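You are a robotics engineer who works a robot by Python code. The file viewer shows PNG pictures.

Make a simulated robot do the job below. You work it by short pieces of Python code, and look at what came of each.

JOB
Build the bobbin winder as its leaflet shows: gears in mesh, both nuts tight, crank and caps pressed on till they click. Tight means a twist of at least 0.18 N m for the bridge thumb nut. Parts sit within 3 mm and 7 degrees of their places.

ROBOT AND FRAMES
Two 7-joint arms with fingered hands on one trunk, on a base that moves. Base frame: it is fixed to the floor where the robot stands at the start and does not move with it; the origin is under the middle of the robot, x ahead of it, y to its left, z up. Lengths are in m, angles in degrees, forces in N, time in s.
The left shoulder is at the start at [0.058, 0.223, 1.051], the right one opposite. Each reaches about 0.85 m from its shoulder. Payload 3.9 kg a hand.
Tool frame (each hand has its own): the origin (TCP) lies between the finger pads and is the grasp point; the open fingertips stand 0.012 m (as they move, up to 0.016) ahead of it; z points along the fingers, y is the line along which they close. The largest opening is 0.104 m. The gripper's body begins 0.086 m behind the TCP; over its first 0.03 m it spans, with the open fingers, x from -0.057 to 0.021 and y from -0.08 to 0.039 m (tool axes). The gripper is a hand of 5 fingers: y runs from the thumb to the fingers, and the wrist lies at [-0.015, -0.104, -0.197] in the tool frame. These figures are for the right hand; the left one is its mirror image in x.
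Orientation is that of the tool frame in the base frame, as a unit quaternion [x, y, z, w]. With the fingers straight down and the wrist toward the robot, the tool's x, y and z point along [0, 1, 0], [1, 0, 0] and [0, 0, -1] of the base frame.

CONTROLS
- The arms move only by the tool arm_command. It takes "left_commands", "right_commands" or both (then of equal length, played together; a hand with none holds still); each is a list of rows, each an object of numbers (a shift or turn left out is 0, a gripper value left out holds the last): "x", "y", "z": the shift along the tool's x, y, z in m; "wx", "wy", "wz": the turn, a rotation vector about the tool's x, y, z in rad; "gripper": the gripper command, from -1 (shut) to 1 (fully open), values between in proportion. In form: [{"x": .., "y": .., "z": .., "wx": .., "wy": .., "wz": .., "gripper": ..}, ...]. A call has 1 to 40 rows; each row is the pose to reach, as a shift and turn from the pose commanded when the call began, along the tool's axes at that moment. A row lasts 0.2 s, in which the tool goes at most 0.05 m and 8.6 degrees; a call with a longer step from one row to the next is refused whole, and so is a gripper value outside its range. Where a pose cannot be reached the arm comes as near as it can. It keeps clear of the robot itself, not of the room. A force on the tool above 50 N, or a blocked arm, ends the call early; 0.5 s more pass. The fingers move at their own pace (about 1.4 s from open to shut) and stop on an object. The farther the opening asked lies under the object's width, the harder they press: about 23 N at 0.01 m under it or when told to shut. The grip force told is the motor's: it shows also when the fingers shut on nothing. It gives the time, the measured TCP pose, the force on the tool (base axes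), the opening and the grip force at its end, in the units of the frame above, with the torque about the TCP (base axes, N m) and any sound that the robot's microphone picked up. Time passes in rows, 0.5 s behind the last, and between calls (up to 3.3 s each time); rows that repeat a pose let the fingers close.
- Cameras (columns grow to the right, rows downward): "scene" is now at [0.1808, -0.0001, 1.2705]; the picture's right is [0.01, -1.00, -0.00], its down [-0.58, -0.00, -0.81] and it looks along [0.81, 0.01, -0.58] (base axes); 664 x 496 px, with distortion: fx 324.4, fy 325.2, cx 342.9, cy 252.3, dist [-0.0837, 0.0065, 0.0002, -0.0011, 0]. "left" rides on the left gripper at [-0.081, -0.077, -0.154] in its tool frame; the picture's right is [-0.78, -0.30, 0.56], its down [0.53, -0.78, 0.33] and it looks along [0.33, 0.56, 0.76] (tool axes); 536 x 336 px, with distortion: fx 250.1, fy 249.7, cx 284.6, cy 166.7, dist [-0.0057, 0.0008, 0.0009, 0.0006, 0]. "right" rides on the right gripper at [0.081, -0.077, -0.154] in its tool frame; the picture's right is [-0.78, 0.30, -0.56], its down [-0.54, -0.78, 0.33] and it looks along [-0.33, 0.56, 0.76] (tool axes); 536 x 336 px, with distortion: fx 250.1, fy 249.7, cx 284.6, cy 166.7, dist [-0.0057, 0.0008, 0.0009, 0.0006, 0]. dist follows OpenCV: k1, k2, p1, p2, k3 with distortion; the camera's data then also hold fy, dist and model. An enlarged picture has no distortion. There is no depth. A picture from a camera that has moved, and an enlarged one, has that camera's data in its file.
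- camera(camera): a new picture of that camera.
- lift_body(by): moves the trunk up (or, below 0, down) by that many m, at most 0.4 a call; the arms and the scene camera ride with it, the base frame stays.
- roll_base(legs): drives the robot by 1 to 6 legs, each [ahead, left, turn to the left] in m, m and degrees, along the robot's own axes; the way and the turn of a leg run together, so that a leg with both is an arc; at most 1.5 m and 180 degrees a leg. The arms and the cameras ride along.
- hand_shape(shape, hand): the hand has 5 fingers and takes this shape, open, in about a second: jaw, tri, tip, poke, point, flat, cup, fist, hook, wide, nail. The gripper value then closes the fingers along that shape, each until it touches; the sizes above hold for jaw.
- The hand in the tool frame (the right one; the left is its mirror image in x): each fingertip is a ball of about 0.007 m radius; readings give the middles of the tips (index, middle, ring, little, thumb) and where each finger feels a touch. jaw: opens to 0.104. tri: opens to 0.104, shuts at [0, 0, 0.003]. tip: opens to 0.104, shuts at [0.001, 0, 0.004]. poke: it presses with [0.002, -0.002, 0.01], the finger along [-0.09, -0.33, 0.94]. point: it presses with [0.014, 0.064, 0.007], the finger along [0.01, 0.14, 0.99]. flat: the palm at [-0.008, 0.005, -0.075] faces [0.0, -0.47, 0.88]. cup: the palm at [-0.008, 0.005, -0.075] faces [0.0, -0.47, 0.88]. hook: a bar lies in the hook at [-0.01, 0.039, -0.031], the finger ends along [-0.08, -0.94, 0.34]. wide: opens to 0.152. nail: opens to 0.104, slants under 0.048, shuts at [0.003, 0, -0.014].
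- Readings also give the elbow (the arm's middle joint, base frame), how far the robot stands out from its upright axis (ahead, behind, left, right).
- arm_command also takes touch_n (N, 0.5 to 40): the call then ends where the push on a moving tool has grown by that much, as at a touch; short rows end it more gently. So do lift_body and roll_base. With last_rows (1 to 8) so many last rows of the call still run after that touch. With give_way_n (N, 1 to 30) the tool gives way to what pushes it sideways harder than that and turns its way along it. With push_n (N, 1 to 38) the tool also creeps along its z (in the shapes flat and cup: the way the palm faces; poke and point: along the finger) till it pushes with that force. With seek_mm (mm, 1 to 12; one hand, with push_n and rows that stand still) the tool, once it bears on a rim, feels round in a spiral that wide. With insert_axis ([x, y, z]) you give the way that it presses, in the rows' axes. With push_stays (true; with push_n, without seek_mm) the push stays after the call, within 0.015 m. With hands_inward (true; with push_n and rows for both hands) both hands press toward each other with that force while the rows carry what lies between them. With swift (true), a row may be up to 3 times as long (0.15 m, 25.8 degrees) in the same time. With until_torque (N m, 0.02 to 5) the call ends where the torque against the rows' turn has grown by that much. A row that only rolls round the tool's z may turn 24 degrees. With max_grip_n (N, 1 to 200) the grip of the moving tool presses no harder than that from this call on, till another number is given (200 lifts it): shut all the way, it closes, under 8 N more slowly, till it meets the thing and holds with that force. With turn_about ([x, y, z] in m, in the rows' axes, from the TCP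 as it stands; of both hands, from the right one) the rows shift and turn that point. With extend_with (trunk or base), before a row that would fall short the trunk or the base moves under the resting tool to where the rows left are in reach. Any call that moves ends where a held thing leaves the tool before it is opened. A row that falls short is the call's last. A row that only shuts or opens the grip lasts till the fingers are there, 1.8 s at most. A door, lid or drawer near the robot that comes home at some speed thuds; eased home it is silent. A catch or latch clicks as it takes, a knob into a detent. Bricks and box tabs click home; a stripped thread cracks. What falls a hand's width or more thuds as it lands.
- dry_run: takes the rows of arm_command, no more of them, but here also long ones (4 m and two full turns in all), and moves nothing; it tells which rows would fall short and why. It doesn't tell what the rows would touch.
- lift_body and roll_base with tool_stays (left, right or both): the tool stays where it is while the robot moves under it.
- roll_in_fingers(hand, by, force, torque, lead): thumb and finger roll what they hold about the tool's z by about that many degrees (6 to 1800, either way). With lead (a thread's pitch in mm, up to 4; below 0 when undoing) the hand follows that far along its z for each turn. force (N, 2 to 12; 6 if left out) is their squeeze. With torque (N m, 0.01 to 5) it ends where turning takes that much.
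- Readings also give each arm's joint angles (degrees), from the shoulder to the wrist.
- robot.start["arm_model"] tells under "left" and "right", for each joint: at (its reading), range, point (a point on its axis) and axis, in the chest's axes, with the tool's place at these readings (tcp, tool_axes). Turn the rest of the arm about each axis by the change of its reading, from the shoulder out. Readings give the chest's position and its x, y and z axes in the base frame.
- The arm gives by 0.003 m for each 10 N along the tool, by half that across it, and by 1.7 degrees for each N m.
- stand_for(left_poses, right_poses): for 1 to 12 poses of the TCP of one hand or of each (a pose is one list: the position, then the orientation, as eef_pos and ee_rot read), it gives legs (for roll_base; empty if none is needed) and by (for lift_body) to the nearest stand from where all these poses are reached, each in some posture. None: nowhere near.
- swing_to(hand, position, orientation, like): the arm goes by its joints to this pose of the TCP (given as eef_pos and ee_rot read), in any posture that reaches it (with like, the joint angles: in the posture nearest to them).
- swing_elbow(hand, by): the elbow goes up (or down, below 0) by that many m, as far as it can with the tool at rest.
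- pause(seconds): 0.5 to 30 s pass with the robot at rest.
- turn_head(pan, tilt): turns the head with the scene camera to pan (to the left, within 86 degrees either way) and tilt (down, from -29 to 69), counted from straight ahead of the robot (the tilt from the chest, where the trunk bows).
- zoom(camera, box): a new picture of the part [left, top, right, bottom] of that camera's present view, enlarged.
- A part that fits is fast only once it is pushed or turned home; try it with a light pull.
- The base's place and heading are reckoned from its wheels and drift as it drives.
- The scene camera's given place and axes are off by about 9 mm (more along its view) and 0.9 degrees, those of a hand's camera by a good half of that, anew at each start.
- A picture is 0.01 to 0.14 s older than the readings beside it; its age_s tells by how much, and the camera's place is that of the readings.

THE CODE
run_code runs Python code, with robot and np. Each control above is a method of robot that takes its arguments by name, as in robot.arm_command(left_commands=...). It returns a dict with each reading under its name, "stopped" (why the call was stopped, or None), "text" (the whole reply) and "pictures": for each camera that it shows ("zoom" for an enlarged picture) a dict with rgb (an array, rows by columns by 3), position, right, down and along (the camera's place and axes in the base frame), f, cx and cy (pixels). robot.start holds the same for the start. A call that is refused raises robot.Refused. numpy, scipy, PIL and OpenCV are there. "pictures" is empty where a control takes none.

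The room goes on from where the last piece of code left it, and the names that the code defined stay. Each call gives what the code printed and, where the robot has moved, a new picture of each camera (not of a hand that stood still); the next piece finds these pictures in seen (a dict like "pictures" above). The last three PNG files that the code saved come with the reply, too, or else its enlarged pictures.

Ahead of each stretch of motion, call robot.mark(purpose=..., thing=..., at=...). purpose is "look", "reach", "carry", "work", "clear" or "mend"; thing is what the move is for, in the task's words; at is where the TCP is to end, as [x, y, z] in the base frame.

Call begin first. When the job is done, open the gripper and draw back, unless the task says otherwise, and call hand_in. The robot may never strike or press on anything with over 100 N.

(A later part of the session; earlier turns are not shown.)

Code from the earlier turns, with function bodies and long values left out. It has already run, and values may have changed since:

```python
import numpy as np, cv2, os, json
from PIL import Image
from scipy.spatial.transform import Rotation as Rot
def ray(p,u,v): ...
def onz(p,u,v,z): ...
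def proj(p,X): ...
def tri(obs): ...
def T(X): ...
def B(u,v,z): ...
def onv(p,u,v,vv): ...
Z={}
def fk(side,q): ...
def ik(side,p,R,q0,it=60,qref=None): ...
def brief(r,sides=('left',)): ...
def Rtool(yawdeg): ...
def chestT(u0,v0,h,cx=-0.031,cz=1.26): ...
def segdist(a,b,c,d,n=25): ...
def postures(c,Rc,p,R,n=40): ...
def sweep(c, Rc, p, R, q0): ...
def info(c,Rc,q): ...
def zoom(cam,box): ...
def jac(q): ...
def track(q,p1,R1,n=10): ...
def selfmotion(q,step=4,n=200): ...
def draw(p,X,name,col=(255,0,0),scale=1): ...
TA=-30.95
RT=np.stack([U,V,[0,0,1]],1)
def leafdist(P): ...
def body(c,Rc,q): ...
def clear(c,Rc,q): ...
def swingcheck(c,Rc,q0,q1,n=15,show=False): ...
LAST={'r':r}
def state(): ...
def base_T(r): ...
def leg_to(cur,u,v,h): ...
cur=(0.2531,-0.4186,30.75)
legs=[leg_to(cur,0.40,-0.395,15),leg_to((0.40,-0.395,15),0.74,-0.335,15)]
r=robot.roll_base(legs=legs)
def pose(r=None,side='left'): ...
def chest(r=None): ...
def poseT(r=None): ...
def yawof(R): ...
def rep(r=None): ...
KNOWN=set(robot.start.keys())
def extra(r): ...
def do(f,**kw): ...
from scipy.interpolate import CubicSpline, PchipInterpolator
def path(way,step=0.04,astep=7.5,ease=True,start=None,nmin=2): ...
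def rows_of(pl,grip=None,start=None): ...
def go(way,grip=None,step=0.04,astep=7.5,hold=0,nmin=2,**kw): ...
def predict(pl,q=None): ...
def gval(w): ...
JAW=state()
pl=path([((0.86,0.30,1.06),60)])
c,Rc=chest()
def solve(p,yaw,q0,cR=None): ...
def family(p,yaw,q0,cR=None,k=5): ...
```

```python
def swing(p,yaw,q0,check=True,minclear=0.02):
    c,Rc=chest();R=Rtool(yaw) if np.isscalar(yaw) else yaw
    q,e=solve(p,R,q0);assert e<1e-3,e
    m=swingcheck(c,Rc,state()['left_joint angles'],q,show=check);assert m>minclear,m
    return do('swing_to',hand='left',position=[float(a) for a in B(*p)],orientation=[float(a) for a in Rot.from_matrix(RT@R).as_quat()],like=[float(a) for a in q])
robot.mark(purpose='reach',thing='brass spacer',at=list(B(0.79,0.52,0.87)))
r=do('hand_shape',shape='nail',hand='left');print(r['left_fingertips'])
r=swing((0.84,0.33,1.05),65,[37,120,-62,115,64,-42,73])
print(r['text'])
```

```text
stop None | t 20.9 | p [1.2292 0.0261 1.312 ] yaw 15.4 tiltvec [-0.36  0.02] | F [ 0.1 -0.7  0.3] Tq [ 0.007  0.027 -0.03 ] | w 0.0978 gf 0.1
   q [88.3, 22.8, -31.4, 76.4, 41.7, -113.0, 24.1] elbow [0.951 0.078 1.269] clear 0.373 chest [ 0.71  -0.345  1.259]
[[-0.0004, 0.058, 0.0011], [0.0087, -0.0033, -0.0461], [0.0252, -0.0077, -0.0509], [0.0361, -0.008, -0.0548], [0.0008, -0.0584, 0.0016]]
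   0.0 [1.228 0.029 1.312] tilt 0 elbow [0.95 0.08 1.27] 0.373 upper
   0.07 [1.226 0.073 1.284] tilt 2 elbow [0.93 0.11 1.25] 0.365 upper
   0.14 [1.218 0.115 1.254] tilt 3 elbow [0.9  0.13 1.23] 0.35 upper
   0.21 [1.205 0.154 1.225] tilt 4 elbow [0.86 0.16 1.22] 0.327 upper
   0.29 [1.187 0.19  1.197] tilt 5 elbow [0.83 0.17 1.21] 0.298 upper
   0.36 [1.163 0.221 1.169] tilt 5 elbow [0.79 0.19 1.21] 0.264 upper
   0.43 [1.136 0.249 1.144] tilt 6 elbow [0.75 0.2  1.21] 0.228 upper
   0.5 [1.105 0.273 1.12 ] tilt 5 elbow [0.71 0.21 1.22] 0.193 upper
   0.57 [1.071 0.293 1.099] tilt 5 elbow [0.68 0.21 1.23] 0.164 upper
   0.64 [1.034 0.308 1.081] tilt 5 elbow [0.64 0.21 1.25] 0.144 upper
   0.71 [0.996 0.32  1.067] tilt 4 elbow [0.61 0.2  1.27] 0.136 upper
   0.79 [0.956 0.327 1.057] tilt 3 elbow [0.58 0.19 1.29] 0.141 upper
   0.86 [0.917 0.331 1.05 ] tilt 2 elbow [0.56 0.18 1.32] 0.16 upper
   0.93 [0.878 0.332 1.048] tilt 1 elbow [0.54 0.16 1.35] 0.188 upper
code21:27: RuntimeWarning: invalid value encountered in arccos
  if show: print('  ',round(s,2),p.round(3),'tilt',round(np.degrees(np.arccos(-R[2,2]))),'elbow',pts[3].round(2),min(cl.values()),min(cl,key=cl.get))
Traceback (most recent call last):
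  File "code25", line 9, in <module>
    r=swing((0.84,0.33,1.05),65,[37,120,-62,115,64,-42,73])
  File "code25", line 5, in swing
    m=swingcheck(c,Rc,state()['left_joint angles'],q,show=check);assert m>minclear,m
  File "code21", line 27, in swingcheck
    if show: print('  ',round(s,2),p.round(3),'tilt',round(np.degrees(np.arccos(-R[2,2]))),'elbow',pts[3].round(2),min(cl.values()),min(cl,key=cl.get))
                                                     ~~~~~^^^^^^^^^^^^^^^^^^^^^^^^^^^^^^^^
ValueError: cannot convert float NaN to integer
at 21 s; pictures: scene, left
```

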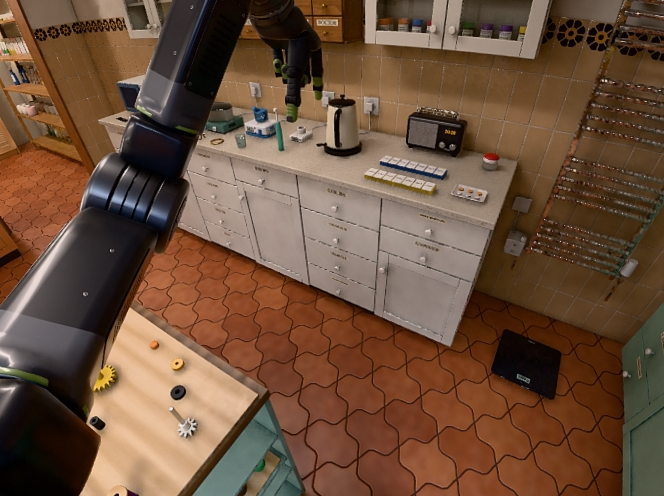

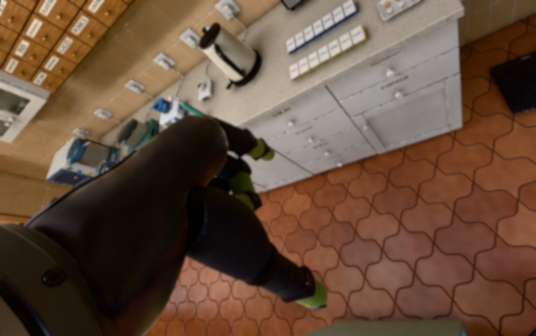

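```python
def swingcheck(c,Rc,q0,q1,n=15,show=False):
    m=9
    for s in np.linspace(0,1,n):
        q=np.array(q0)+(np.array(q1)-q0)*s;cl=clear(c,Rc,q);b,p,R,pts=body(c,Rc,q);m=min(m,min(cl.values()))
        if show: print('  ',round(s,2),p.round(3),'tilt',round(np.degrees(np.arccos(min(1,-R[2,2])))),'elbow',pts[3].round(2),min(cl.values()),min(cl,key=cl.get))
    return m
r=swing((0.84,0.33,1.05),65,[37,120,-62,115,64,-42,73],check=False)
print(r['text'])
```

```text
stop None | t 27.6 | p [0.8403 0.3306 1.0494] yaw 65.0 tiltvec [0. 0.] | F [ 0.2 -0.2 -0.3] Tq [-0.026 -0.015 -0.01 ] | w 0.0978 gf 0.1
   q [36.7, 119.8, -61.8, 114.9, 63.6, -42.8, 73.6] elbow [0.534 0.141 1.385] clear 0.209 chest [ 0.707 -0.345  1.261]
time: 27.6
left_eef_pos: [1.1226, -0.4403, 1.0494]
left_ee_rot: [0.469, 0.883, 0.0, 0.0]
left_force: [0.1, -0.3, -0.3]
left_torque: [-0.03, 0.0, -0.01]
left_gripper_width: 0.0978
left_gripper_force: 0.1
left_shape: nail
left_fingertips: [[-0.0004, 0.058, 0.0011], [0.0089, -0.0036, -0.0472], [0.0252, -0.0071, -0.055], [0.0356, -0.0081, -0.0622], [-0.0002, -0.0599, 0.0029]]
left_joint angles: [36.7, 119.8, -61.8, 114.9, 63.6, -42.8, 73.6]
left_elbow: [0.7621, -0.4454, 1.3852]
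right_eef_pos: [0.8821, -1.5112, 1.2865]
right_ee_rot: [0.797, 0.605, 0.001, -0.002]
right_force: [0.0, 0.0, 0.3]
right_torque: [-0.03, 0.01, 0.02]
right_gripper_width: 0.1037
right_gripper_force: 0.0
right_shape: jaw
right_fingertips: [[0.0062, 0.0579, 0.0028], [-0.011, 0.0587, 0.0036], [-0.0281, 0.0595, -0.0002], [-0.0428, 0.0581, -0.0185], [0.0002, -0.0588, 0.0025]]
right_joint angles: [47.1, 98.8, -9.0, 105.0, 98.8, -89.0, 13.6]
right_elbow: [0.5358, -1.4847, 1.3077]
trunk travel left (down, up): [-0.374, 0.017]
robot x, y, heading: [0.6898, -0.9611, -15.4]
stands out: [0.408, 0.316, 0.673, 0.611]
chest position: [0.6604, -0.9509, 1.2608]
chest axes: [[0.9634, -0.268, -0.0004], [0.268, 0.9634, -0.0001], [0.0004, 0.0, 1.0]]
head pan, tilt: [15.1, 39.9]
at 28 s; pictures: scene, left
```

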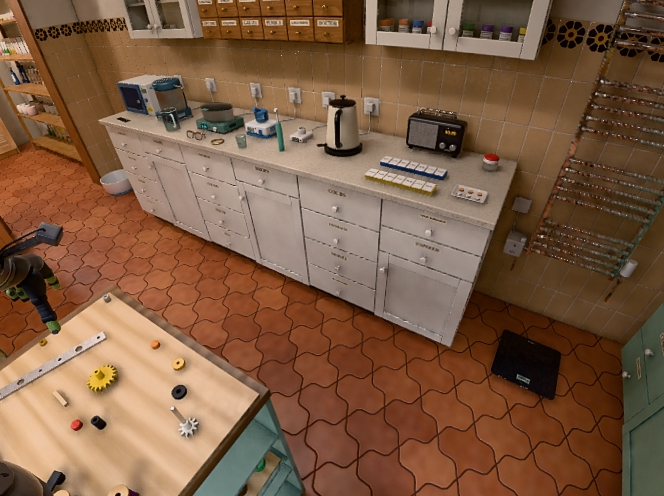

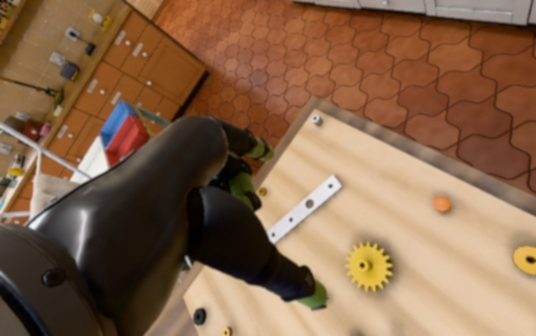

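```python
r=do('turn_head',pan=68,tilt=40)
from scipy.optimize import least_squares
from scipy.ndimage import map_coordinates, gaussian_filter
SIZE={'left':(536,336),'scene':(664,496),'right':(536,336)}
def zoompx(cam,u,v,k=6):
    W,H=SIZE[cam];w=W/k;h=H/k
    l=np.clip(u-w/2,0,W-w);t=np.clip(v-h/2,0,H-h)
    return zoom(cam,[l,t,l+w,t+h])
def circ(C,rad,n=72,a=None):
    a=np.linspace(0,2*np.pi,n,endpoint=False) if a is None else a
    return np.array(C)+rad*np.stack([np.cos(a),np.sin(a),0*a],1)
def fitcircle(p,C,rad,pol=0,win=(8,4,2.5),fixr=False,mask=None,sig=1.0):
    """fit a level circle (base frame, z held) to edges; pol=+1: darker inside, -1: brighter inside, 0: any colour edge"""
    im=np.stack([gaussian_filter(p['rgb'][:,:,i].astype(float),sig) for i in range(3)],2)
    C=np.array(C,float);a=np.linspace(0,2*np.pi,72,endpoint=False)
    if mask is not None: a=a[mask(a)]
    for w in win:
        P=proj(p,circ(C,rad,a=a));t=proj(p,circ(C,rad,a=a+0.01))-P;N=np.stack([t[:,1],-t[:,0]],1);N/=np.linalg.norm(N,axis=1)[:,None]
        N*=np.sign(((P-proj(p,C))*N).sum(1))[:,None]
        s=np.arange(-w,w+.01,0.25);Q=P[:,None]+N[:,None]*s[None,:,None]
        I=np.stack([map_coordinates(im[:,:,i],[Q[...,1],Q[...,0]],order=1,mode='nearest') for i in range(3)],2)
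        G=np.gradient(I,axis=1);g=np.linalg.norm(G,axis=2) if pol==0 else pol*G.sum(2)/1.7
        j=g.argmax(1);st=g.max(1);E=P+N*s[j][:,None];ok=(j>0)&(j<len(s)-1)&(st>0.2*np.percentile(st,75))
        def res(x):
            return ((proj(p,circ([x[0],x[1],C[2]],rad if fixr else x[2],a=a))-E)*N).sum(1)[ok]
        o=least_squares(res,[C[0],C[1],rad],loss='cauchy',f_scale=0.7,x_scale=1e-3)
        C[:2]=o.x[:2]
        if not fixr: rad=o.x[2]
    return C,rad,float(np.median(np.abs(o.fun))),int(ok.sum())
def overlay(p,sets,crop=None,sc=1):
    im=p['rgb'].copy()
    if sc!=1: im=cv2.resize(im,None,fx=sc,fy=sc,interpolation=cv2.INTER_CUBIC)
    im=np.ascontiguousarray(im)
    cols=[(255,0,0),(0,255,255),(255,0,255),(0,255,0),(255,255,255)]
    for i,X in enumerate(sets):
        for u,v in proj(p,X):
            x,y=int(round((u+.5)*sc-.5)),int(round((v+.5)*sc-.5))
            if 0<=x<im.shape[1] and 0<=y<im.shape[0]: im[y,x]=cols[i%5]
    if crop is not None:
        u,v=proj(p,crop[0])[0]*sc;h=int(crop[1]*sc);im=np.pad(im,((h,h),(h,h),(0,0)));u=int(np.clip(u,0,im.shape[1]-2*h));v=int(np.clip(v,0,im.shape[0]-2*h));im=im[v:v+2*h,u:u+2*h]
    return im
def sheet(ims,name,cols=4):
    h=max(i.shape[0] for i in ims);w=max(i.shape[1] for i in ims);n=len(ims);rows=(n+cols-1)//cols
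    S_=np.zeros((rows*h,min(cols,n)*w,3),np.uint8)
    for k,i in enumerate(ims): S_[(k//cols)*h:(k//cols)*h+i.shape[0],(k%cols)*w:(k%cols)*w+i.shape[1]]=i
    Image.fromarray(S_).save(name)
Lv=robot.camera(camera='left')['pictures']['left']
V1={}
for n,(u,v) in dict(bh6=(330,185),bh5=(309,203),bh4=(291,220),bh3=(273,235),yellow=(363,265),grey=(316,119),brass2=(262,191),disc1=(200,316),nut2=(528,260)).items():
    V1[n]=(zoompx('left',u,v),onz(Lv,u,v,0.875))
sheet([overlay(V1[n][0],[[V1[n][1]]],crop=(V1[n][1],90)) for n in V1],'a.png',5)
```

```text
stop None | t 31.4 | p [0.8403 0.3306 1.0493] yaw 65.0 tiltvec [0. 0.] | F [-0.1 -0.2 -0.8] Tq [ 0.015 -0.026 -0.02 ] | w 0.0978 gf 0.0
   q [36.7, 119.8, -61.8, 114.9, 63.5, -42.8, 73.6] elbow [0.534 0.141 1.385] clear 0.209 chest [ 0.706 -0.345  1.261]
at 33 s; pictures: scene, a.png
```

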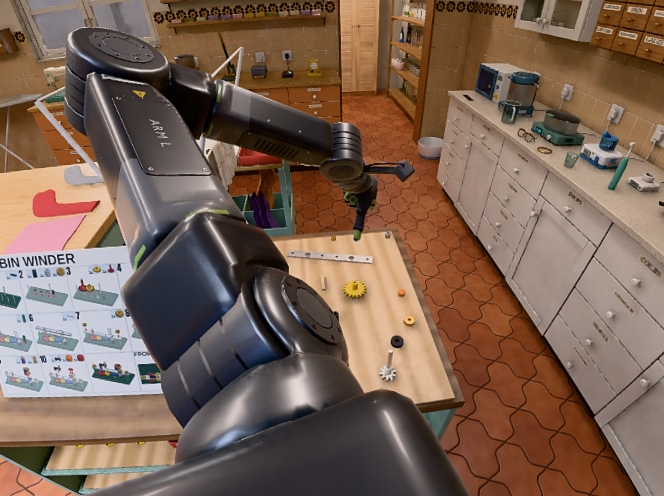

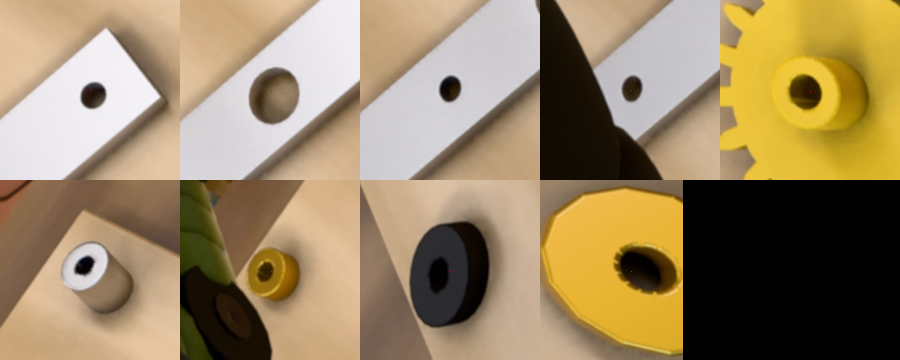

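```python
OBS=[]  # (name, camera, picture data, u, v, tool pose, epoch)
EPOCH=[0]
def strip(p): return {k:v for k,v in p.items() if k!='rgb'}
def addobs(n,cam,p,C,r=None):
    u,v=proj(p,C)[0];OBS.append(dict(n=n,cam=cam,p=strip(p),u=u,v=v,pose=pose(r),ep=EPOCH[0],t=(r or state())['time']))
def darkblob(p,X,rpx):
    u,v=proj(p,X)[0];g=gaussian_filter(p['rgb'].astype(float).mean(2),rpx*0.5)-gaussian_filter(p['rgb'].astype(float).mean(2),rpx*1.2)
    yy,xx=np.mgrid[:g.shape[0],:g.shape[1]];g=np.where((xx-u)**2+(yy-v)**2<(rpx*1.6+8)**2,g,1e9)
    y,x=np.unravel_index(g.argmin(),g.shape);return onz(p,x,y,X[2])
HR=dict(bh6=.003,bh5=.0062,bh4=.003,bh3=.003,bh2=.0062,bh1=.003,yellow=.0028,grey=.0028,brass2=.0028,brass1=.0028,disc1=.0035,nut2=.0028)
def holefit(p,X,rad,seek=True):
    rpx=rad*p['f']/((X-p['position'])@p['along'])
    if seek: X=darkblob(p,X,rpx)
    return fitcircle(p,X,rad,pol=1,win=(max(4,rpx*0.45),3,2.5))
ims=[]
for n in ['bh6','bh5','bh4','bh3','yellow','grey','brass2']:
    p,X=V1[n];C,rad,e,k=holefit(p,X,HR[n]);print(n,T(C),round(rad,4),round(e,2),k);addobs(n,'left',p,C)
    ims.append(overlay(p,[circ(C,rad)],crop=(C,45),sc=2))
Ps=robot.camera(camera='scene')['pictures']['scene']
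zs=zoompx('scene',345,262)
Image.fromarray(zs['rgb']).save('b.png');sheet(ims,'a.png')
pl=path([((0.80,0.46,0.97),95)]);print(predict(pl))
r=go([((0.80,0.46,0.97),95)],grip=gval(0.026));print(r['left_fingertips'])
```

```text
bh6 [0.8725 0.4125 0.875 ] 0.0034 0.23 72
bh5 [0.8316 0.4234 0.875 ] 0.0074 0.2 72
bh4 [0.7935 0.4334 0.875 ] 0.0033 0.02 72
bh3 [0.7555 0.4435 0.875 ] 0.0033 0.2 72
yellow [0.8171 0.3114 0.875 ] 0.0034 0.24 72
grey [0.9505 0.515  0.875 ] 0.0031 0.25 72
brass2 [0.7914 0.5185 0.875 ] 0.003 0.25 72
(array([ 33.3, 101.4, -63.6,  84.2,  61.1, -51.1,  86. ]), 0.151, array([0.58 , 0.19 , 1.305]))
stop None | t 37.3 | p [0.7998 0.4596 0.969 ] yaw 94.9 tiltvec [ 0.11 -0.33] | F [ 0.2 -0.5 -0.7] Tq [ 0.017  0.01  -0.01 ] | w 0.0302 gf 0.0
   q [33.3, 101.9, -63.9, 84.2, 61.9, -50.3, 85.5] elbow [0.583 0.186 1.308] clear 0.152 chest [ 0.707 -0.344  1.261]
   extra {"left joints allow a turn about the tool's z of": [30.0, -90.0]}
[[-0.0024, 0.0181, -0.0156], [0.0089, -0.0036, -0.0472], [0.0243, -0.0067, -0.0558], [0.0356, -0.0081, -0.0622], [-0.0023, -0.025, -0.0154]]
at 37 s; pictures: scene, left, b.png, a.png
```

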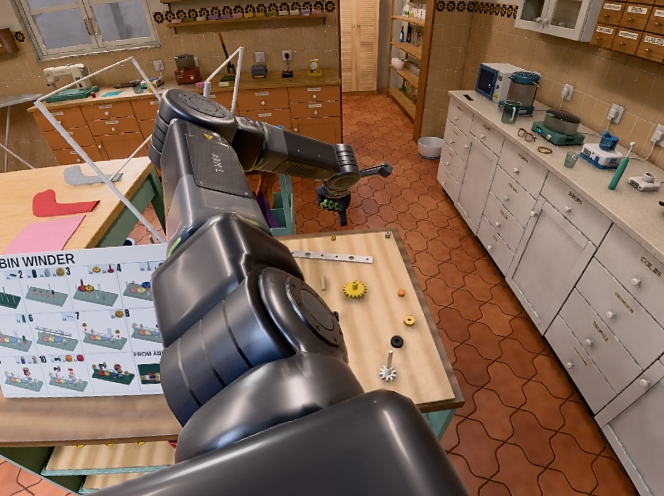

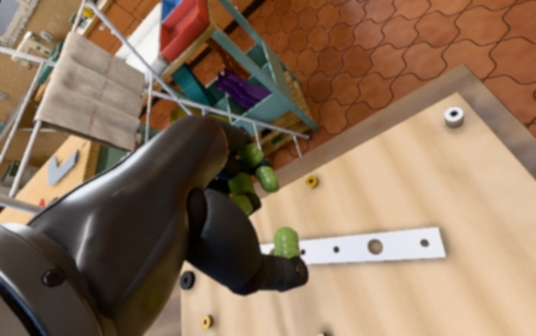

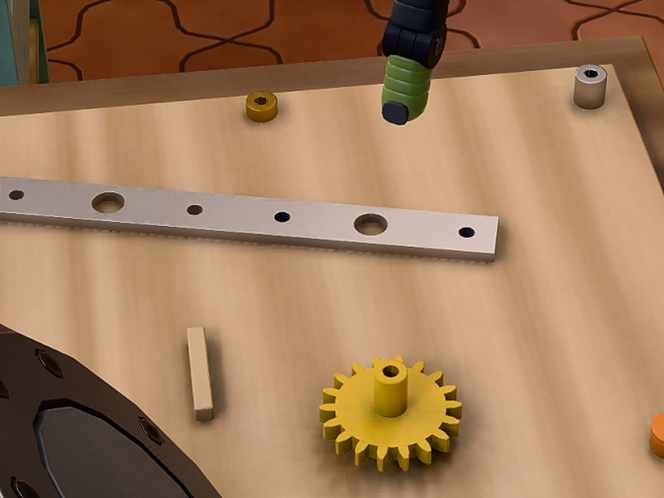

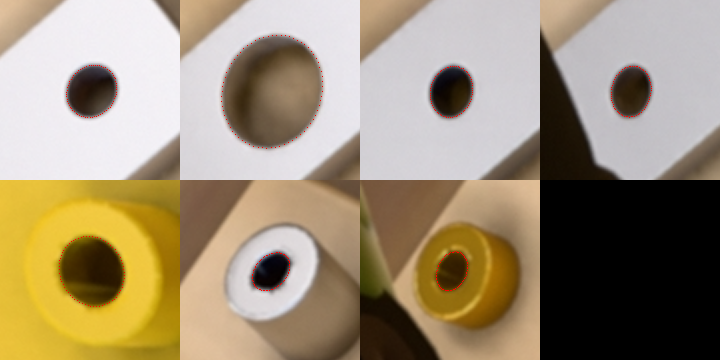

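```python
Lv=robot.camera(camera='left')['pictures']['left']
ims=[]
for n,(u,v) in dict(bh6=(424,243),bh5=(375,247),bh4=(336,249),grey=(453,114),brass2=(311,181),brass1=(206,321)).items():
    p=zoompx('left',u,v);X=onz(Lv,u,v,0.875)
    C,rad,e,k=holefit(p,X,HR[n]*1.12);print(n,T(C),round(rad,4),round(e,2),k);addobs(n,'left',p,C)
    ims.append(overlay(p,[circ(C,rad)],crop=(C,50),sc=2))
for n,(u,v) in dict(bh6=(466,232),bh5=(371,224),bh4=(282,217),bh3=(194,210),bh2=(108,203),bh1=(16,195),yellow=(391,371),grey=(591,73),brass2=(261,100)).items():
    C,rad,e,k=holefit(zs,onz(zs,u,v,0.875),HR[n]*1.12,seek=False);print('scene',n,T(C),round(rad,4),round(e,2),k);addobs(n,'scene',zs,C)
    ims.append(overlay(zs,[circ(C,rad)],crop=(C,25),sc=4))
sheet(ims,'a.png',5)
CAL={'left':np.zeros(6),'scene':np.zeros(6)}
def corr(p,cam,x=None):
    """picture data with the mount corrected: shift and turn in the camera's own axes"""
    x=CAL[cam] if x is None else x
    A=np.stack([p['right'],p['down'],p['along']],1);u_,_,vt=np.linalg.svd(A);A=u_@vt
    q=dict(p);q['position']=np.array(p['position'])+A@x[:3];A=A@Rot.from_rotvec(x[3:]).as_matrix()
    q['right'],q['down'],q['along']=A.T;return q
def bundle(obs,zprior=None,show=True):
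    keys=sorted({(o['n'],o['ep']) for o in obs});keys=[k for k in keys if sum((o['n'],o['ep'])==k for o in obs)>1]
    obs=[o for o in obs if (o['n'],o['ep']) in keys]
    views=sorted({(o['cam'],o['t']) for o in obs})
    X0=[tri([(o['p'],o['u'],o['v']) for o in obs if (o['n'],o['ep'])==k])[0] for k in keys]
    def res(x):
        cal={'left':x[:6],'scene':x[6:12]};X=x[12:12+3*len(keys)].reshape(-1,3);dv=x[12+3*len(keys):].reshape(-1,6);e=[]
        for o in obs:
            p=corr(o['p'],o['cam'],cal[o['cam']]+dv[views.index((o['cam'],o['t']))]);e+=list((proj(p,X[keys.index((o['n'],o['ep']))])[0]-[o['u'],o['v']])/0.7)
        e+=list(x[:3]/0.004)+list(x[3:6]/0.006)+list(x[6:9]/0.007)+list(x[9:12]/0.011)
        e+=list((dv/np.array([4e-4]*3+[1e-3]*3)).ravel())
        for ep in {k[1] for k in keys}:
            zb=[X[i,2] for i,k in enumerate(keys) if k[0].startswith('bh') and k[1]==ep]
            if len(zb)>1: e+=list((np.array(zb)-np.mean(zb))/1e-4)
        for (k,z,s) in (zprior or []):
            if k in keys: e.append((X[keys.index(k),2]-z)/s)
        return np.array(e)
    o=least_squares(res,np.r_[CAL['left'],CAL['scene'],np.ravel(X0),np.zeros(6*len(views))],loss='soft_l1',f_scale=2,x_scale=1e-3)
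    cov=np.linalg.inv(o.jac.T@o.jac);sd=np.sqrt(np.diag(cov));X=o.x[12:12+3*len(keys)].reshape(-1,3)
    if show:
        print('left',(o.x[:3]*1e3).round(1),np.degrees(o.x[3:6]).round(2),'sd',(sd[:3]*1e3).round(1),np.degrees(sd[3:6]).round(2))
        print('scene',(o.x[6:9]*1e3).round(1),np.degrees(o.x[9:12]).round(2),'sd',(sd[6:9]*1e3).round(1),np.degrees(sd[9:12]).round(2))
        print('px rms',np.sqrt(np.mean((o.fun[:2*len(obs)]*0.7)**2)).round(2),'view dev max',np.abs(o.x[12+3*len(keys):].reshape(-1,6)).max(0))
        for i,k in enumerate(keys): print(k,T(X[i]),(sd[12+3*i:15+3*i]*1e3).round(1))
    return o.x[:6],o.x[6:12],dict(zip(keys,X))
cl,cs,PT=bundle(OBS)
```

```text
bh6 [0.8697 0.4225 0.875 ] 0.0035 0.23 72
bh5 [0.8297 0.4334 0.875 ] 0.0073 0.21 72
bh4 [0.7922 0.4434 0.875 ] 0.0034 0.23 72
grey [0.947  0.5186 0.875 ] 0.0032 0.27 69
brass2 [0.79   0.5263 0.875 ] 0.0031 0.27 72
brass1 [0.5941 0.4189 0.875 ] 0.003 0.25 71
scene bh6 [0.884  0.4261 0.875 ] 0.0036 0.23 72
scene bh5 [0.8403 0.4369 0.875 ] 0.0078 0.01 72
scene bh4 [0.7998 0.4469 0.875 ] 0.0036 0.01 72
scene bh3 [0.7591 0.4568 0.875 ] 0.0036 0.04 72
scene bh2 [0.7187 0.4668 0.875 ] 0.0077 0.2 72
scene bh1 [0.6754 0.4775 0.875 ] 0.0035 0.02 72
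scene yellow [0.8359 0.3403 0.875 ] 0.0035 0.13 72
scene grey [0.9691 0.5412 0.875 ] 0.0033 0.22 72
scene brass2 [0.7979 0.5377 0.875 ] 0.0031 0.26 72
left [-0.6  1.  -4.6] [-0.39 -0.17  0.05] sd [3.3 2.5 3.5] [0.26 0.21 0.27]
scene [-4.5 12.6  3.3] [-0.29 -0.66  0.54] sd [4.  5.9 5.2] [0.34 0.27 0.28]
px rms 0.16 view dev max [0.0001 0.     0.     0.0002 0.0001 0.0004]
('bh3', 0) [0.7431 0.4535 0.8575] [2.1 1.9 4.8]
('bh4', 0) [0.7838 0.4429 0.8575] [2.3 1.9 4.8]
('bh5', 0) [0.8245 0.4322 0.8575] [2.4 1.9 4.8]
('bh6', 0) [0.868  0.4206 0.8575] [2.6 2.  4.8]
('brass2', 0) [0.7816 0.5319 0.8589] [2.6 2.2 4.9]
('grey', 0) [0.948  0.5186 0.8697] [3.3 2.5 5. ]
('yellow', 0) [0.8158 0.3049 0.8892] [2.1 2.  4.8]
at 37 s; pictures: a.png
```

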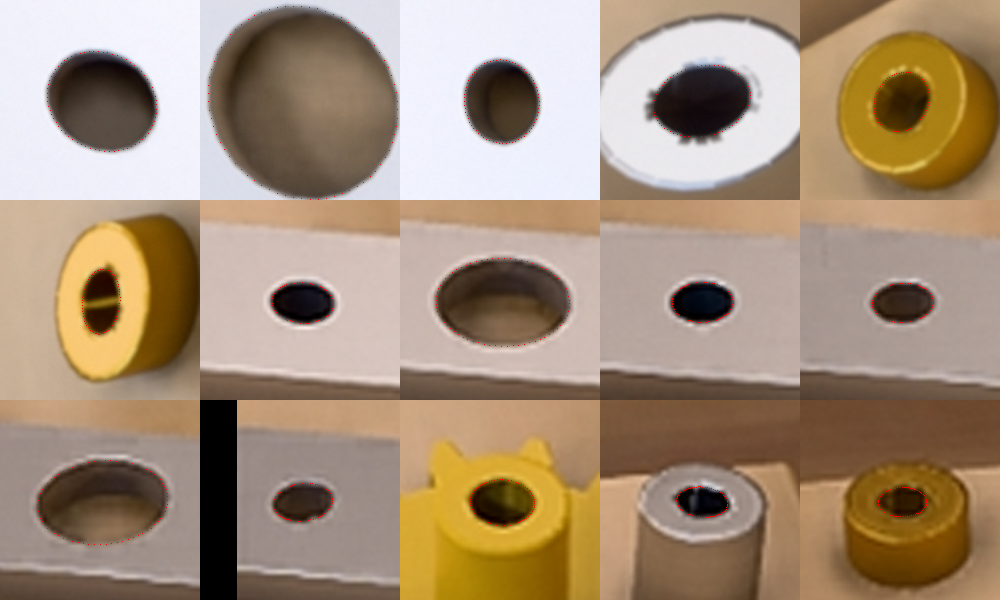

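```python
def sphere_outline(p,C,rad,n=72,a=None):
    d=C-p['position'];D=np.linalg.norm(d);d=d/D;e1=np.cross(p['down'],d);e1/=np.linalg.norm(e1);e2=np.cross(d,e1)
    a=np.linspace(0,2*np.pi,n,endpoint=False) if a is None else a
    return C-d*rad**2/D+rad*np.sqrt(1-rad**2/D**2)*(np.cos(a)[:,None]*e1+np.sin(a)[:,None]*e2)
def tips(r=None):
    r=r or state();p,R=pose(r);return np.array(r['left_fingertips'])@R.T+p
ims=[]
for pic,rr in [(zoompx('left',268,180),state()),(zoompx('left',286,242),state()),(Z['jawtips1'],JAW),(Z['jawtips2'],JAW)]:
    pc=corr(pic,'left',cl)
    ims.append(overlay(pic,[sphere_outline(pic,t,0.007) for t in tips(rr)]))
    Z['tip%d'%len(ims)]=(pic,rr)
sheet(ims,'a.png',2)
zs2=zoompx('scene',342,215);Image.fromarray(overlay(corr(zs2,'scene',cs),[sphere_outline(zs2,t,0.007) for t in tips()])).save('b.png')
```

```text
at 37 s; pictures: a.png, b.png
```

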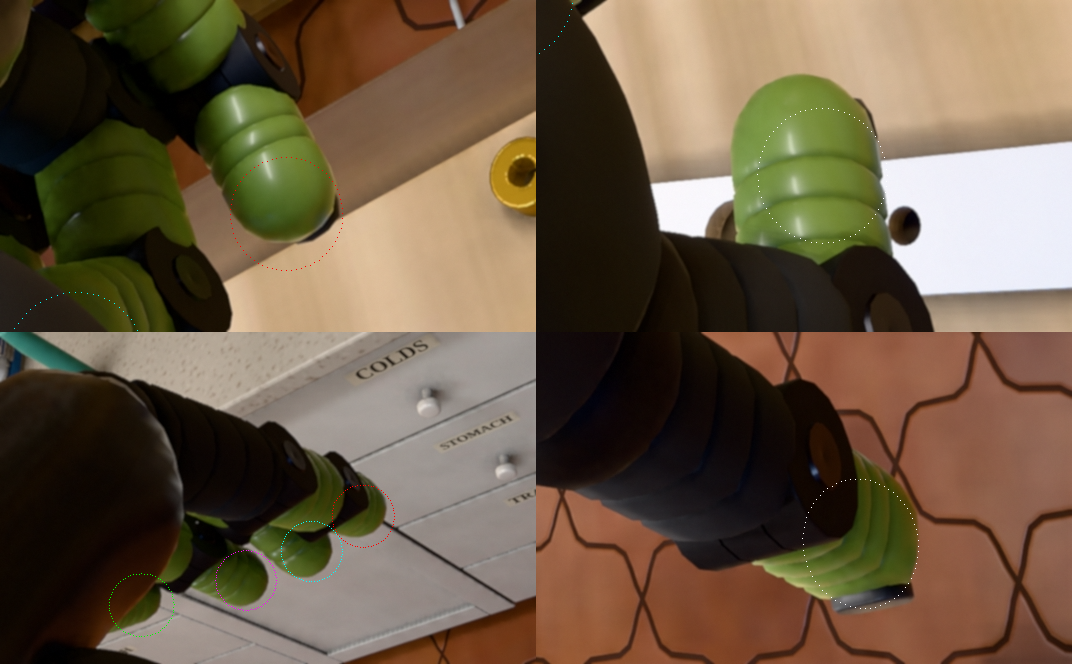

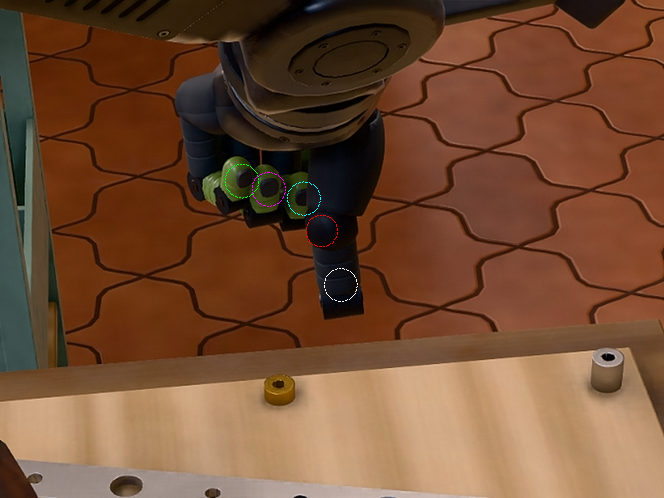

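```python
r=do('pause',seconds=0.5);print(r['left_fingertips'])
print(open('now.json').read()[:1500])
```

```text
stop None | t 37.8 | p [0.7997 0.4596 0.9692] yaw 94.9 tiltvec [ 0.07 -0.22] | F [-0.4 -0.7 -0.6] Tq [ 0.024 -0.021 -0.03 ] | w 0.0249 gf 0.1
   q [33.2, 101.9, -63.9, 84.3, 61.8, -50.3, 85.6] elbow [0.583 0.191 1.309] clear 0.152 chest [ 0.707 -0.344  1.261]
   extra {'left_mean force': [0.1, -0.07, -0.22], 'right_mean force': [-0.03, 0.0, -0.2]}
[[-0.0034, 0.0173, -0.0143], [0.009, -0.0033, -0.048], [0.0243, -0.0067, -0.0558], [0.0362, -0.0079, -0.0631], [-0.0013, -0.0201, -0.0163]]
{"scene": "pics/067_scene", "right": "pics/067_right", "left": "pics/067_left"}
at 38 s; pictures: scene, left
```

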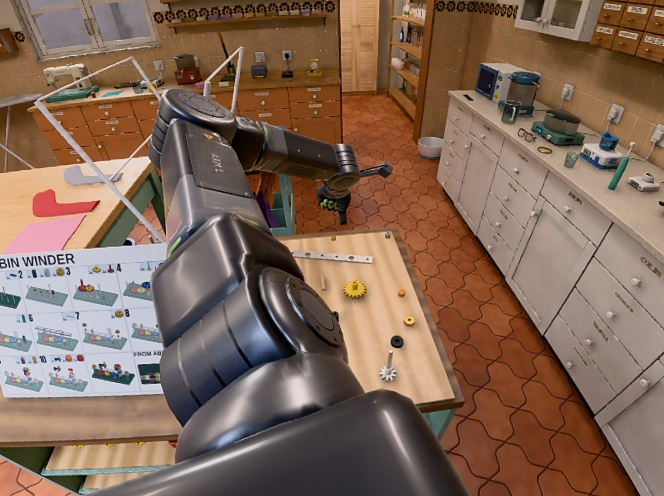

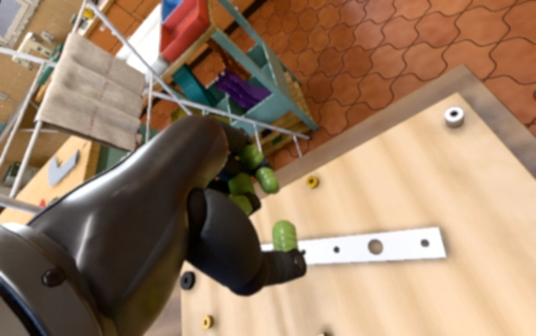

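```python
def fitball(p,C,rad,a0,a1,win=(14,6,3)):
    """fit a ball's outline between picture angles a0..a1 (deg, 0=right, 90=down); returns the middle's pixel"""
    im=np.stack([gaussian_filter(p['rgb'][:,:,i].astype(float),1.0) for i in range(3)],2)
    gr=im[:,:,1]/(im[:,:,0]+im[:,:,2]+20)
    a=np.radians(np.linspace(a0,a1,40));C=np.array(C,float)
    for w in win:
        P=proj(p,sphere_outline(p,C,rad,a=a));N=P-proj(p,C);N/=np.linalg.norm(N,axis=1)[:,None]
        s=np.arange(-w,w+.01,0.25);Q=P[:,None]+N[:,None]*s[None,:,None]
        I=map_coordinates(gr,[Q[...,1],Q[...,0]],order=1,mode='nearest');g=-np.gradient(I,axis=1);E=P+N*s[g.argmax(1)][:,None]
        f=lambda x:((proj(p,sphere_outline(p,C+x[0]*p['right']+x[1]*p['down'],rad,a=a))-E)*N).sum(1)
        o=least_squares(f,[0,0],loss='cauchy',f_scale=1,x_scale=1e-3);C=C+o.x[0]*p['right']+o.x[1]*p['down']
    return C,np.median(np.abs(o.fun))
TIPOBS=[];ims=[]
pa=zoompx('left',268,182);pb=zoompx('left',286,235)
for pic,rr,i,a0,a1 in [(pa,state(),0,-10,200),(pb,state(),4,150,320),(Z['jawtips1'],JAW,0,-20,110),(Z['jawtips1'],JAW,1,-10,140),(Z['jawtips1'],JAW,2,-20,110)]:
    t=tips(rr)[i];C,e=fitball(pic,t-0.001*pic['right']-0.001*pic['down'],0.0067,a0,a1);d=C-t
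    print(i,round(e,2),(np.array([d@pic['right'],d@pic['down']])*1e3).round(2))
    ims.append(overlay(pic,[sphere_outline(pic,C,0.0067)],crop=(C,100)));u,v=proj(pic,C)[0]
    TIPOBS.append((strip(pic),u,v,t))
sheet(ims,'a.png',5)
```

```text
0 0.6 [-2.64 -2.96]
4 1.34 [-1.84 -0.99]
0 0.26 [-2.11 -2.2 ]
1 0.25 [-2.46 -1.01]
2 0.29 [-2.09 -0.89]
at 38 s; pictures: a.png
```

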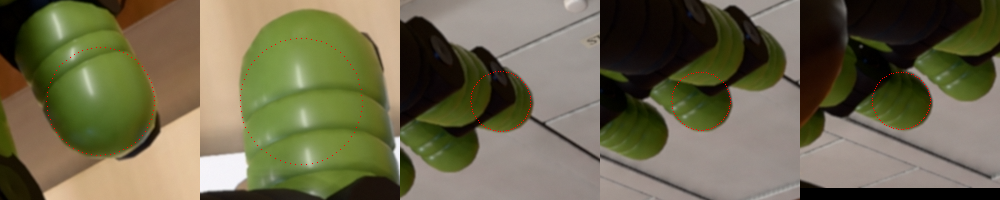

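```python
t=tips()[4];C,e=fitball(pb,t-0.0015*pb['right']-0.0035*pb['down'],0.0072,170,320,win=(8,4,3));d=C-t;print(e,d@pb['right'],d@pb['down'])
TIPOBS[1]=(strip(pb),*proj(pb,C)[0],t)
def bundle(obs,zprior=None,show=True):
    keys=sorted({(o['n'],o['ep']) for o in obs});keys=[k for k in keys if sum((o['n'],o['ep'])==k for o in obs)>1]
    obs=[o for o in obs if (o['n'],o['ep']) in keys]
    views=sorted({(o['cam'],o['t']) for o in obs})
    X0=[tri([(o['p'],o['u'],o['v']) for o in obs if (o['n'],o['ep'])==k])[0] for k in keys]
    def res(x):
        cal={'left':x[:6],'scene':x[6:12]};X=x[12:12+3*len(keys)].reshape(-1,3);dv=x[12+3*len(keys):].reshape(-1,6);e=[]
        for o in obs:
            p=corr(o['p'],o['cam'],cal[o['cam']]+dv[views.index((o['cam'],o['t']))]);e+=list((proj(p,X[keys.index((o['n'],o['ep']))])[0]-[o['u'],o['v']])/0.7)
        for p,u,v,t in TIPOBS:
            e+=list((proj(corr(p,'left',x[:6]),t)[0]-[u,v])/p['f']*np.linalg.norm(t-p['position'])/0.0012)
        e+=list(x[:3]/0.004)+list(x[3:6]/0.006)+list(x[6:9]/0.007)+list(x[9:12]/0.011)
        e+=list((dv/np.array([3e-4]*3+[7e-4]*3)).ravel())
        for ep in {k[1] for k in keys}:
            zb=[X[i,2] for i,k in enumerate(keys) if k[0].startswith('bh') and k[1]==ep]
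            if len(zb)>1: e+=list((np.array(zb)-np.mean(zb))/1e-4)
        for (k,z,s) in (zprior or []):
            if k in keys: e.append((X[keys.index(k),2]-z)/s)
        return np.array(e)
    o=least_squares(res,np.r_[CAL['left'],CAL['scene'],np.ravel(X0),np.zeros(6*len(views))],loss='soft_l1',f_scale=2,x_scale=1e-3)
    cov=np.linalg.inv(o.jac.T@o.jac);sd=np.sqrt(np.diag(cov));X=o.x[12:12+3*len(keys)].reshape(-1,3)
    if show:
        print('left',(o.x[:3]*1e3).round(1),np.degrees(o.x[3:6]).round(2),'sd',(sd[:3]*1e3).round(1),np.degrees(sd[3:6]).round(2))
        print('scene',(o.x[6:9]*1e3).round(1),np.degrees(o.x[9:12]).round(2),'sd',(sd[6:9]*1e3).round(1),np.degrees(sd[9:12]).round(2))
        print('px rms',np.sqrt(np.mean((o.fun[:2*len(obs)]*0.7)**2)).round(2),'tips',(o.fun[2*len(obs):2*len(obs)+2*len(TIPOBS)]*1.2).round(1),'view dev max',np.abs(o.x[12+3*len(keys):].reshape(-1,6)).max(0))
        for i,k in enumerate(keys): print(k,T(X[i]),(sd[12+3*i:15+3*i]*1e3).round(1))
    return o.x[:6],o.x[6:12],dict(zip(keys,X))
cl,cs,PT=bundle(OBS)
```

```text
0.4732967648719038 -0.0010816393587412233 -0.003567311435928374
left [ 3.1  1.1 -4.3] [-0.26 -0.21  0.22] sd [0.9 0.9 2.1] [0.21 0.18 0.27]
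scene [-4.1 15.7  0.5] [-0.26 -0.55  0.67] sd [3.4 5.4 3.7] [0.34 0.24 0.27]
px rms 0.18 tips [ 0.5  0.7 -1.2  0.5 -0.   0.4  0.6 -0.9  0.6 -1.2] view dev max [0.0001 0.     0.     0.0002 0.0002 0.0002]
('bh3', 0) [0.7449 0.4539 0.8538] [0.8 1.3 1.8]
('bh4', 0) [0.7857 0.4431 0.8538] [0.8 1.3 1.8]
('bh5', 0) [0.8266 0.4321 0.8538] [0.9 1.4 1.8]
('bh6', 0) [0.8703 0.4203 0.8538] [1.  1.4 1.8]
('brass2', 0) [0.7838 0.5326 0.8552] [0.9 1.6 2. ]
('grey', 0) [0.9511 0.5184 0.8662] [1.3 1.9 2.2]
('yellow', 0) [0.8176 0.304  0.8857] [0.9 1.3 2.2]
at 38 s; pictures: none, as the robot has not moved
```

```python
CAL['left']=cl;CAL['scene']=cs
def tcp_for(X,yaw,off,z):
    R=Rtool(yaw) if np.isscalar(yaw) else yaw;p=np.array(X,float)-R@np.array([off[0],off[1],0]);p[2]=z;return p
NAIL=(-0.0028,-0.0005)
X=T(PT[('brass2',0)])
tgt=tcp_for(X,95,NAIL,0.875)
print(predict(path([(tgt+[0,0,0.03],95),(tgt,95)])))
r=go([(tgt+[0,-0.003,0.035],95),(tgt,95)],step=0.03);print(r['left_fingertips'])
def look(names,pts,cam='left',k=6,add=True,show=True,seek=True,hr=None):
    v=robot.camera(camera=cam)['pictures'][cam];vc=corr(v,cam);ims=[];out={}
    for n,X in zip(names,pts):
        u,w=proj(vc,X)[0];W,H=SIZE[cam]
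        if not(5<u<W-5 and 5<w<H-5): print(n,'out of view');continue
        rad=(hr or HR[n]);rpx=rad*v['f']/((X-vc['position'])@vc['along'])
        p=zoompx(cam,u,w,min(k,max(1,60/rpx)));pc=corr(p,cam)
        C,rad,e,kk=holefit(pc,np.array(X),rad,seek);print(n,T(C),'r',round(rad,4),'e',round(e,2),kk,'moved',(RT.T@(C-X)*1e3).round(1)[:2]);out[n]=C
        if add:
            uu,vv=proj(pc,C)[0];OBS.append(dict(n=n,cam=cam,p=strip(p),u=uu,v=vv,pose=pose(),ep=EPOCH[0],t=state()['time']))
        ims.append(overlay(pc,[circ(C,rad)],crop=(C,110)))
    if show and ims: sheet(ims,'a.png',5)
    return out
HR.update(bh6=.0037,bh5=.008,bh4=.0037,bh3=.0037,bh2=.008,bh1=.0037,yellow=.0033,grey=.0033,brass2=.0033,brass1=.0033)
ns=['brass2','grey','bh6'];o=look(ns,[PT[(n,0)] for n in ns])
```

```text
(array([ 31. ,  83.7, -65.4,  51.9,  67.6, -37.9,  69.4]), 0.122, array([0.633, 0.203, 1.218]))
stop None | t 40.2 | p [0.7801 0.5338 0.8759] yaw 94.9 tiltvec [0.07 0.14] | F [ 0.3 -0.1 -0.5] Tq [ 0.021  0.024 -0.01 ] | w 0.026 gf 0.1
   q [30.3, 84.1, -64.9, 52.1, 67.9, -37.6, 69.2] elbow [0.635 0.202 1.219] clear 0.122 chest [ 0.707 -0.344  1.261]
   extra {"left joints allow a turn about the tool's z of": [20.0, -40.0]}
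[[-0.0019, 0.0199, -0.0139], [0.0097, -0.0038, -0.0478], [0.0247, -0.0063, -0.0545], [0.037, -0.0081, -0.0623], [-0.0031, -0.0207, -0.0148]]
brass2 [0.7907 0.5316 0.8552] r 0.0032 e 0.79 37 moved [ 6.9 -1.1]
grey out of view
bh6 out of view
at 40 s; pictures: scene, left, a.png
```

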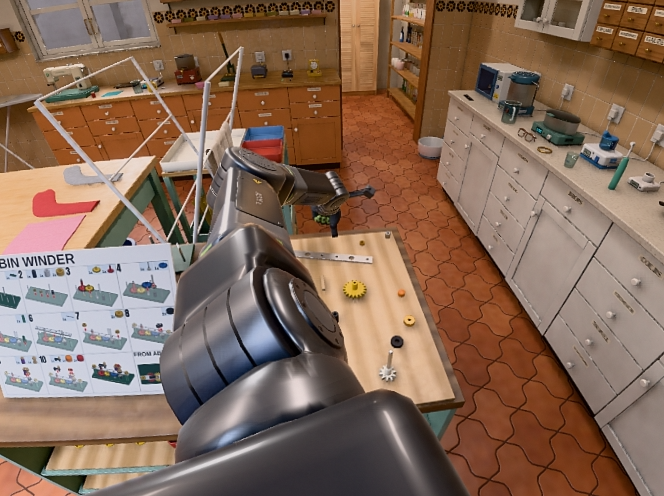

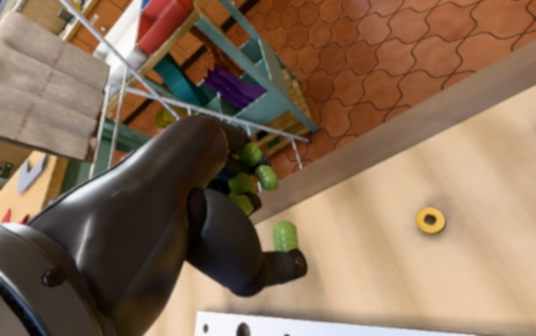

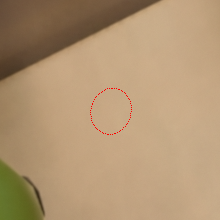

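```python
OBS.pop()
Lv=corr(robot.camera(camera='left')['pictures']['left'],'left');Sv=corr(robot.camera(camera='scene')['pictures']['scene'],'scene')
print(tri([(Lv,430,219),(Sv,361,242)]))
X=onz(Lv,430,219,0.8552);HR['brass2b']=.0033
o=look(['brass2b'],[X]);o2=look(['brass2b'],[o['brass2b']],cam='scene',show=False)
zs3=zoompx('scene',345,250)
Image.fromarray(overlay(corr(zs3,'scene'),[sphere_outline(zs3,t,0.007) for t in tips()[[0,4]]]+[circ(PT[('brass2',0)],0.007)])).save('b.png')
```

```text
(array([ 1.2289, -0.3131,  0.8579]), [0.002, 0.002])
brass2b [0.8678 0.4943 0.8552] r 0.0034 e 0.27 47 moved [-0.1 -0.2]
brass2b [0.8677 0.4972 0.8552] r 0.0033 e 0.23 72 moved [-0.1  2.9]
at 40 s; pictures: a.png, b.png
```

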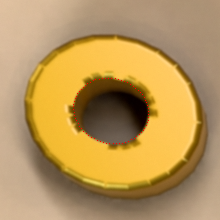

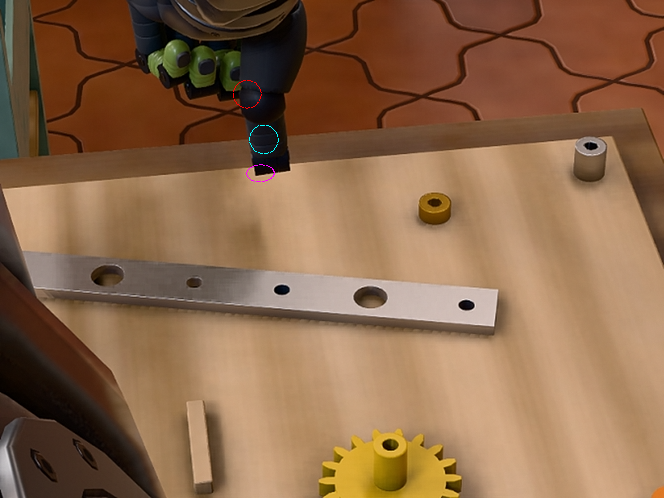

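```python
p=zoompx('left',430,220,5);pc=corr(p,'left')
C,rad,e,k=fitcircle(pc,o['brass2b'],0.0078,pol=0,win=(10,4,2.5));print(T(C),rad,e,k)
X=T(C);tgt=tcp_for(X,95,NAIL,0.868)
r=go([(tgt+[-0.02,0.008,0.007],95),(tgt,95)],step=0.035);print(r['left_fingertips'])
o=look(['brass2b'],[C])
```

```text
[0.8676 0.4944 0.8552] 0.00776811667056469 0.4123480021501589 67
stop None | t 42.2 | p [0.8652 0.4933 0.8702] yaw 94.9 tiltvec [0.07 0.14] | F [-0.3 -0.4 -0.1] Tq [0.026 0.015 0.02 ] | w 0.026 gf 0.0
   q [36.4, 78.1, -61.7, 58.6, 53.2, -49.4, 80.0] elbow [0.658 0.204 1.198] clear 0.135 chest [ 0.708 -0.344  1.261]
   extra {"left joints allow a turn about the tool's z of": [30.0, -50.0]}
[[-0.0019, 0.0199, -0.0139], [0.0097, -0.0038, -0.0478], [0.0247, -0.0063, -0.0545], [0.037, -0.0081, -0.0623], [-0.0031, -0.0207, -0.0148]]
brass2b [0.8676 0.4956 0.8552] r 0.0035 e 0.71 72 moved [0.1 1.2]
at 42 s; pictures: scene, left, a.png
```

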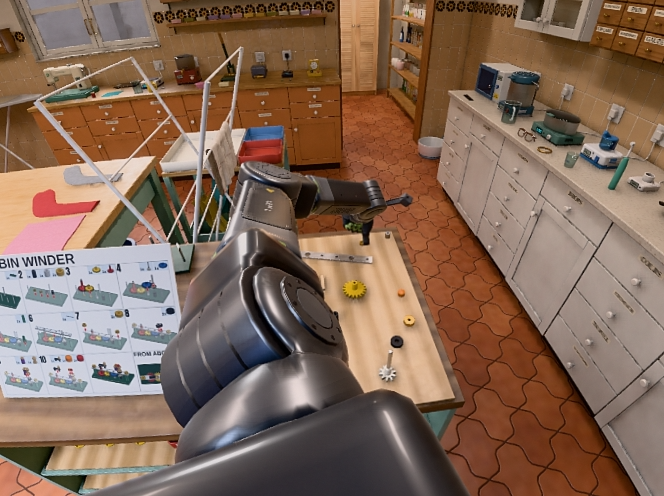

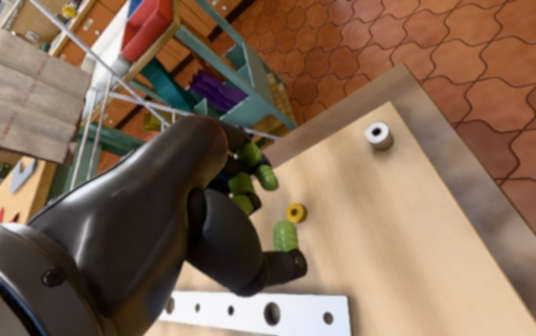

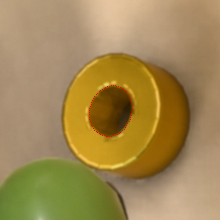

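```python
ns=['grey','bh6','bh5','bh4','bh3'];o=look(ns,[PT[(n,0)] for n in ns])
cl,cs,PT=bundle(OBS);CAL['left']=cl;CAL['scene']=cs
p0,R0=pose();print('in tool',R0.T@(PT[('brass2b',0)]-p0))
```

```text
grey [0.9517 0.5175 0.8662] r 0.0033 e 0.25 66 moved [ 0.5 -0.9]
bh6 [0.8707 0.4196 0.8538] r 0.0038 e 0.21 72 moved [ 0.3 -0.7]
bh5 [0.8269 0.4313 0.8538] r 0.008 e 0.25 72 moved [ 0.3 -0.8]
bh4 [0.786  0.4423 0.8538] r 0.0037 e 0.12 72 moved [ 0.3 -0.7]
bh3 [0.7451 0.4533 0.8538] r 0.0037 e 0.2 72 moved [ 0.2 -0.6]
left [ 2.3  0.3 -2.4] [-0.52 -0.06  0.2 ] sd [0.7 0.8 2.1] [0.16 0.1  0.18]
scene [-3.  13.   3.1] [-0.46 -0.64  0.68] sd [3.  4.8 3.2] [0.3 0.2 0.2]
px rms 0.17 tips [ 0.7  0.8 -0.9  1.1  0.1  0.1  0.6 -1.2  0.4 -1.4] view dev max [0.0003 0.0005 0.0001 0.0006 0.0004 0.0003]
('bh3', 0) [0.7446 0.4537 0.8531] [0.6 1.2 1.5]
('bh4', 0) [0.7853 0.4428 0.8531] [0.6 1.2 1.5]
('bh5', 0) [0.8261 0.432  0.8531] [0.7 1.2 1.5]
('bh6', 0) [0.8698 0.4203 0.8531] [0.7 1.3 1.5]
('brass2', 0) [0.7833 0.5321 0.8543] [0.7 1.3 1.7]
('brass2b', 0) [0.8673 0.4956 0.8554] [0.7 1.4 1.7]
('grey', 0) [0.9505 0.5189 0.8644] [0.8 1.6 1.8]
('yellow', 0) [0.8173 0.3045 0.8852] [0.7 1.3 1.9]
in tool [-0.0023  0.0021  0.0148]
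at 42 s; pictures: a.png
```

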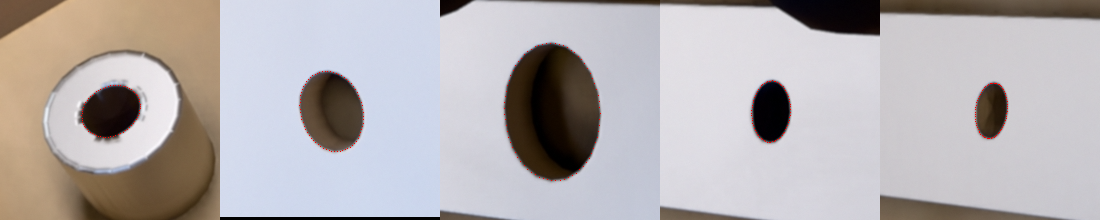

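```python
X=T(PT[('brass2b',0)]);tgt=tcp_for(X,95,NAIL,0.835)
r=go([(tgt+[0,0,0.02],95),(tgt,95)],step=0.008,touch_n=2.5);print(r['text'][:300]);print(r['left_fingertips'])
z=zoompx('left',280,208,4)
```

```text
stop stopped in row 7 (left hand): the force on the tool changed by as much as was asked; the commanded pose now lies on the row's line, as far along as the tool got | t 44.3 | p [0.865  0.4964 0.8413] yaw 94.9 tiltvec [0.07 0.14] | F [ 0.7  0.3 -0.3] Tq [-0.007 -0.027 -0.01 ] | w 0.0262 gf 0.1
   q [35.1, 74.4, -61.8, 53.3, 52.5, -46.2, 79.6] elbow [0.668 0.198 1.181] clear 0.141 chest [ 0.708 -0.344  1.261]
   extra {'left_touch': [[-0.0066, 0.0157, -0.0071], None, None, None, None], "left joints allow a turn about the tool's z of": [30.0, -40.0], 'stopped in row 7 (left hand)': "the force on the tool changed by as much as was asked; the commanded pose now lies on the row's line, as far along as the tool got"}
time: 44.3
left_eef_pos: [1.2291, -0.3108, 0.8413]
left_ee_rot: [0.225, 0.974, 0.001, 0.001]
left_force: [0.8, -0.1, -0.3]
left_torque: [-0.02, -0.02, -0.01]
left_gripper_width: 0.0262
left_gripper_force: 0.1
left_shape: nail
left_fingertips: [[-0.0019, 0.0199, -0.0139], [0.0097, -0.0038, -0.0478], 
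[[-0.0019, 0.0199, -0.0139], [0.0097, -0.0038, -0.0478], [0.0247, -0.0063, -0.0545], [0.037, -0.0081, -0.0623], [-0.0031, -0.0207, -0.0148]]
at 44 s; pictures: scene, left, 105_zoom.png
```

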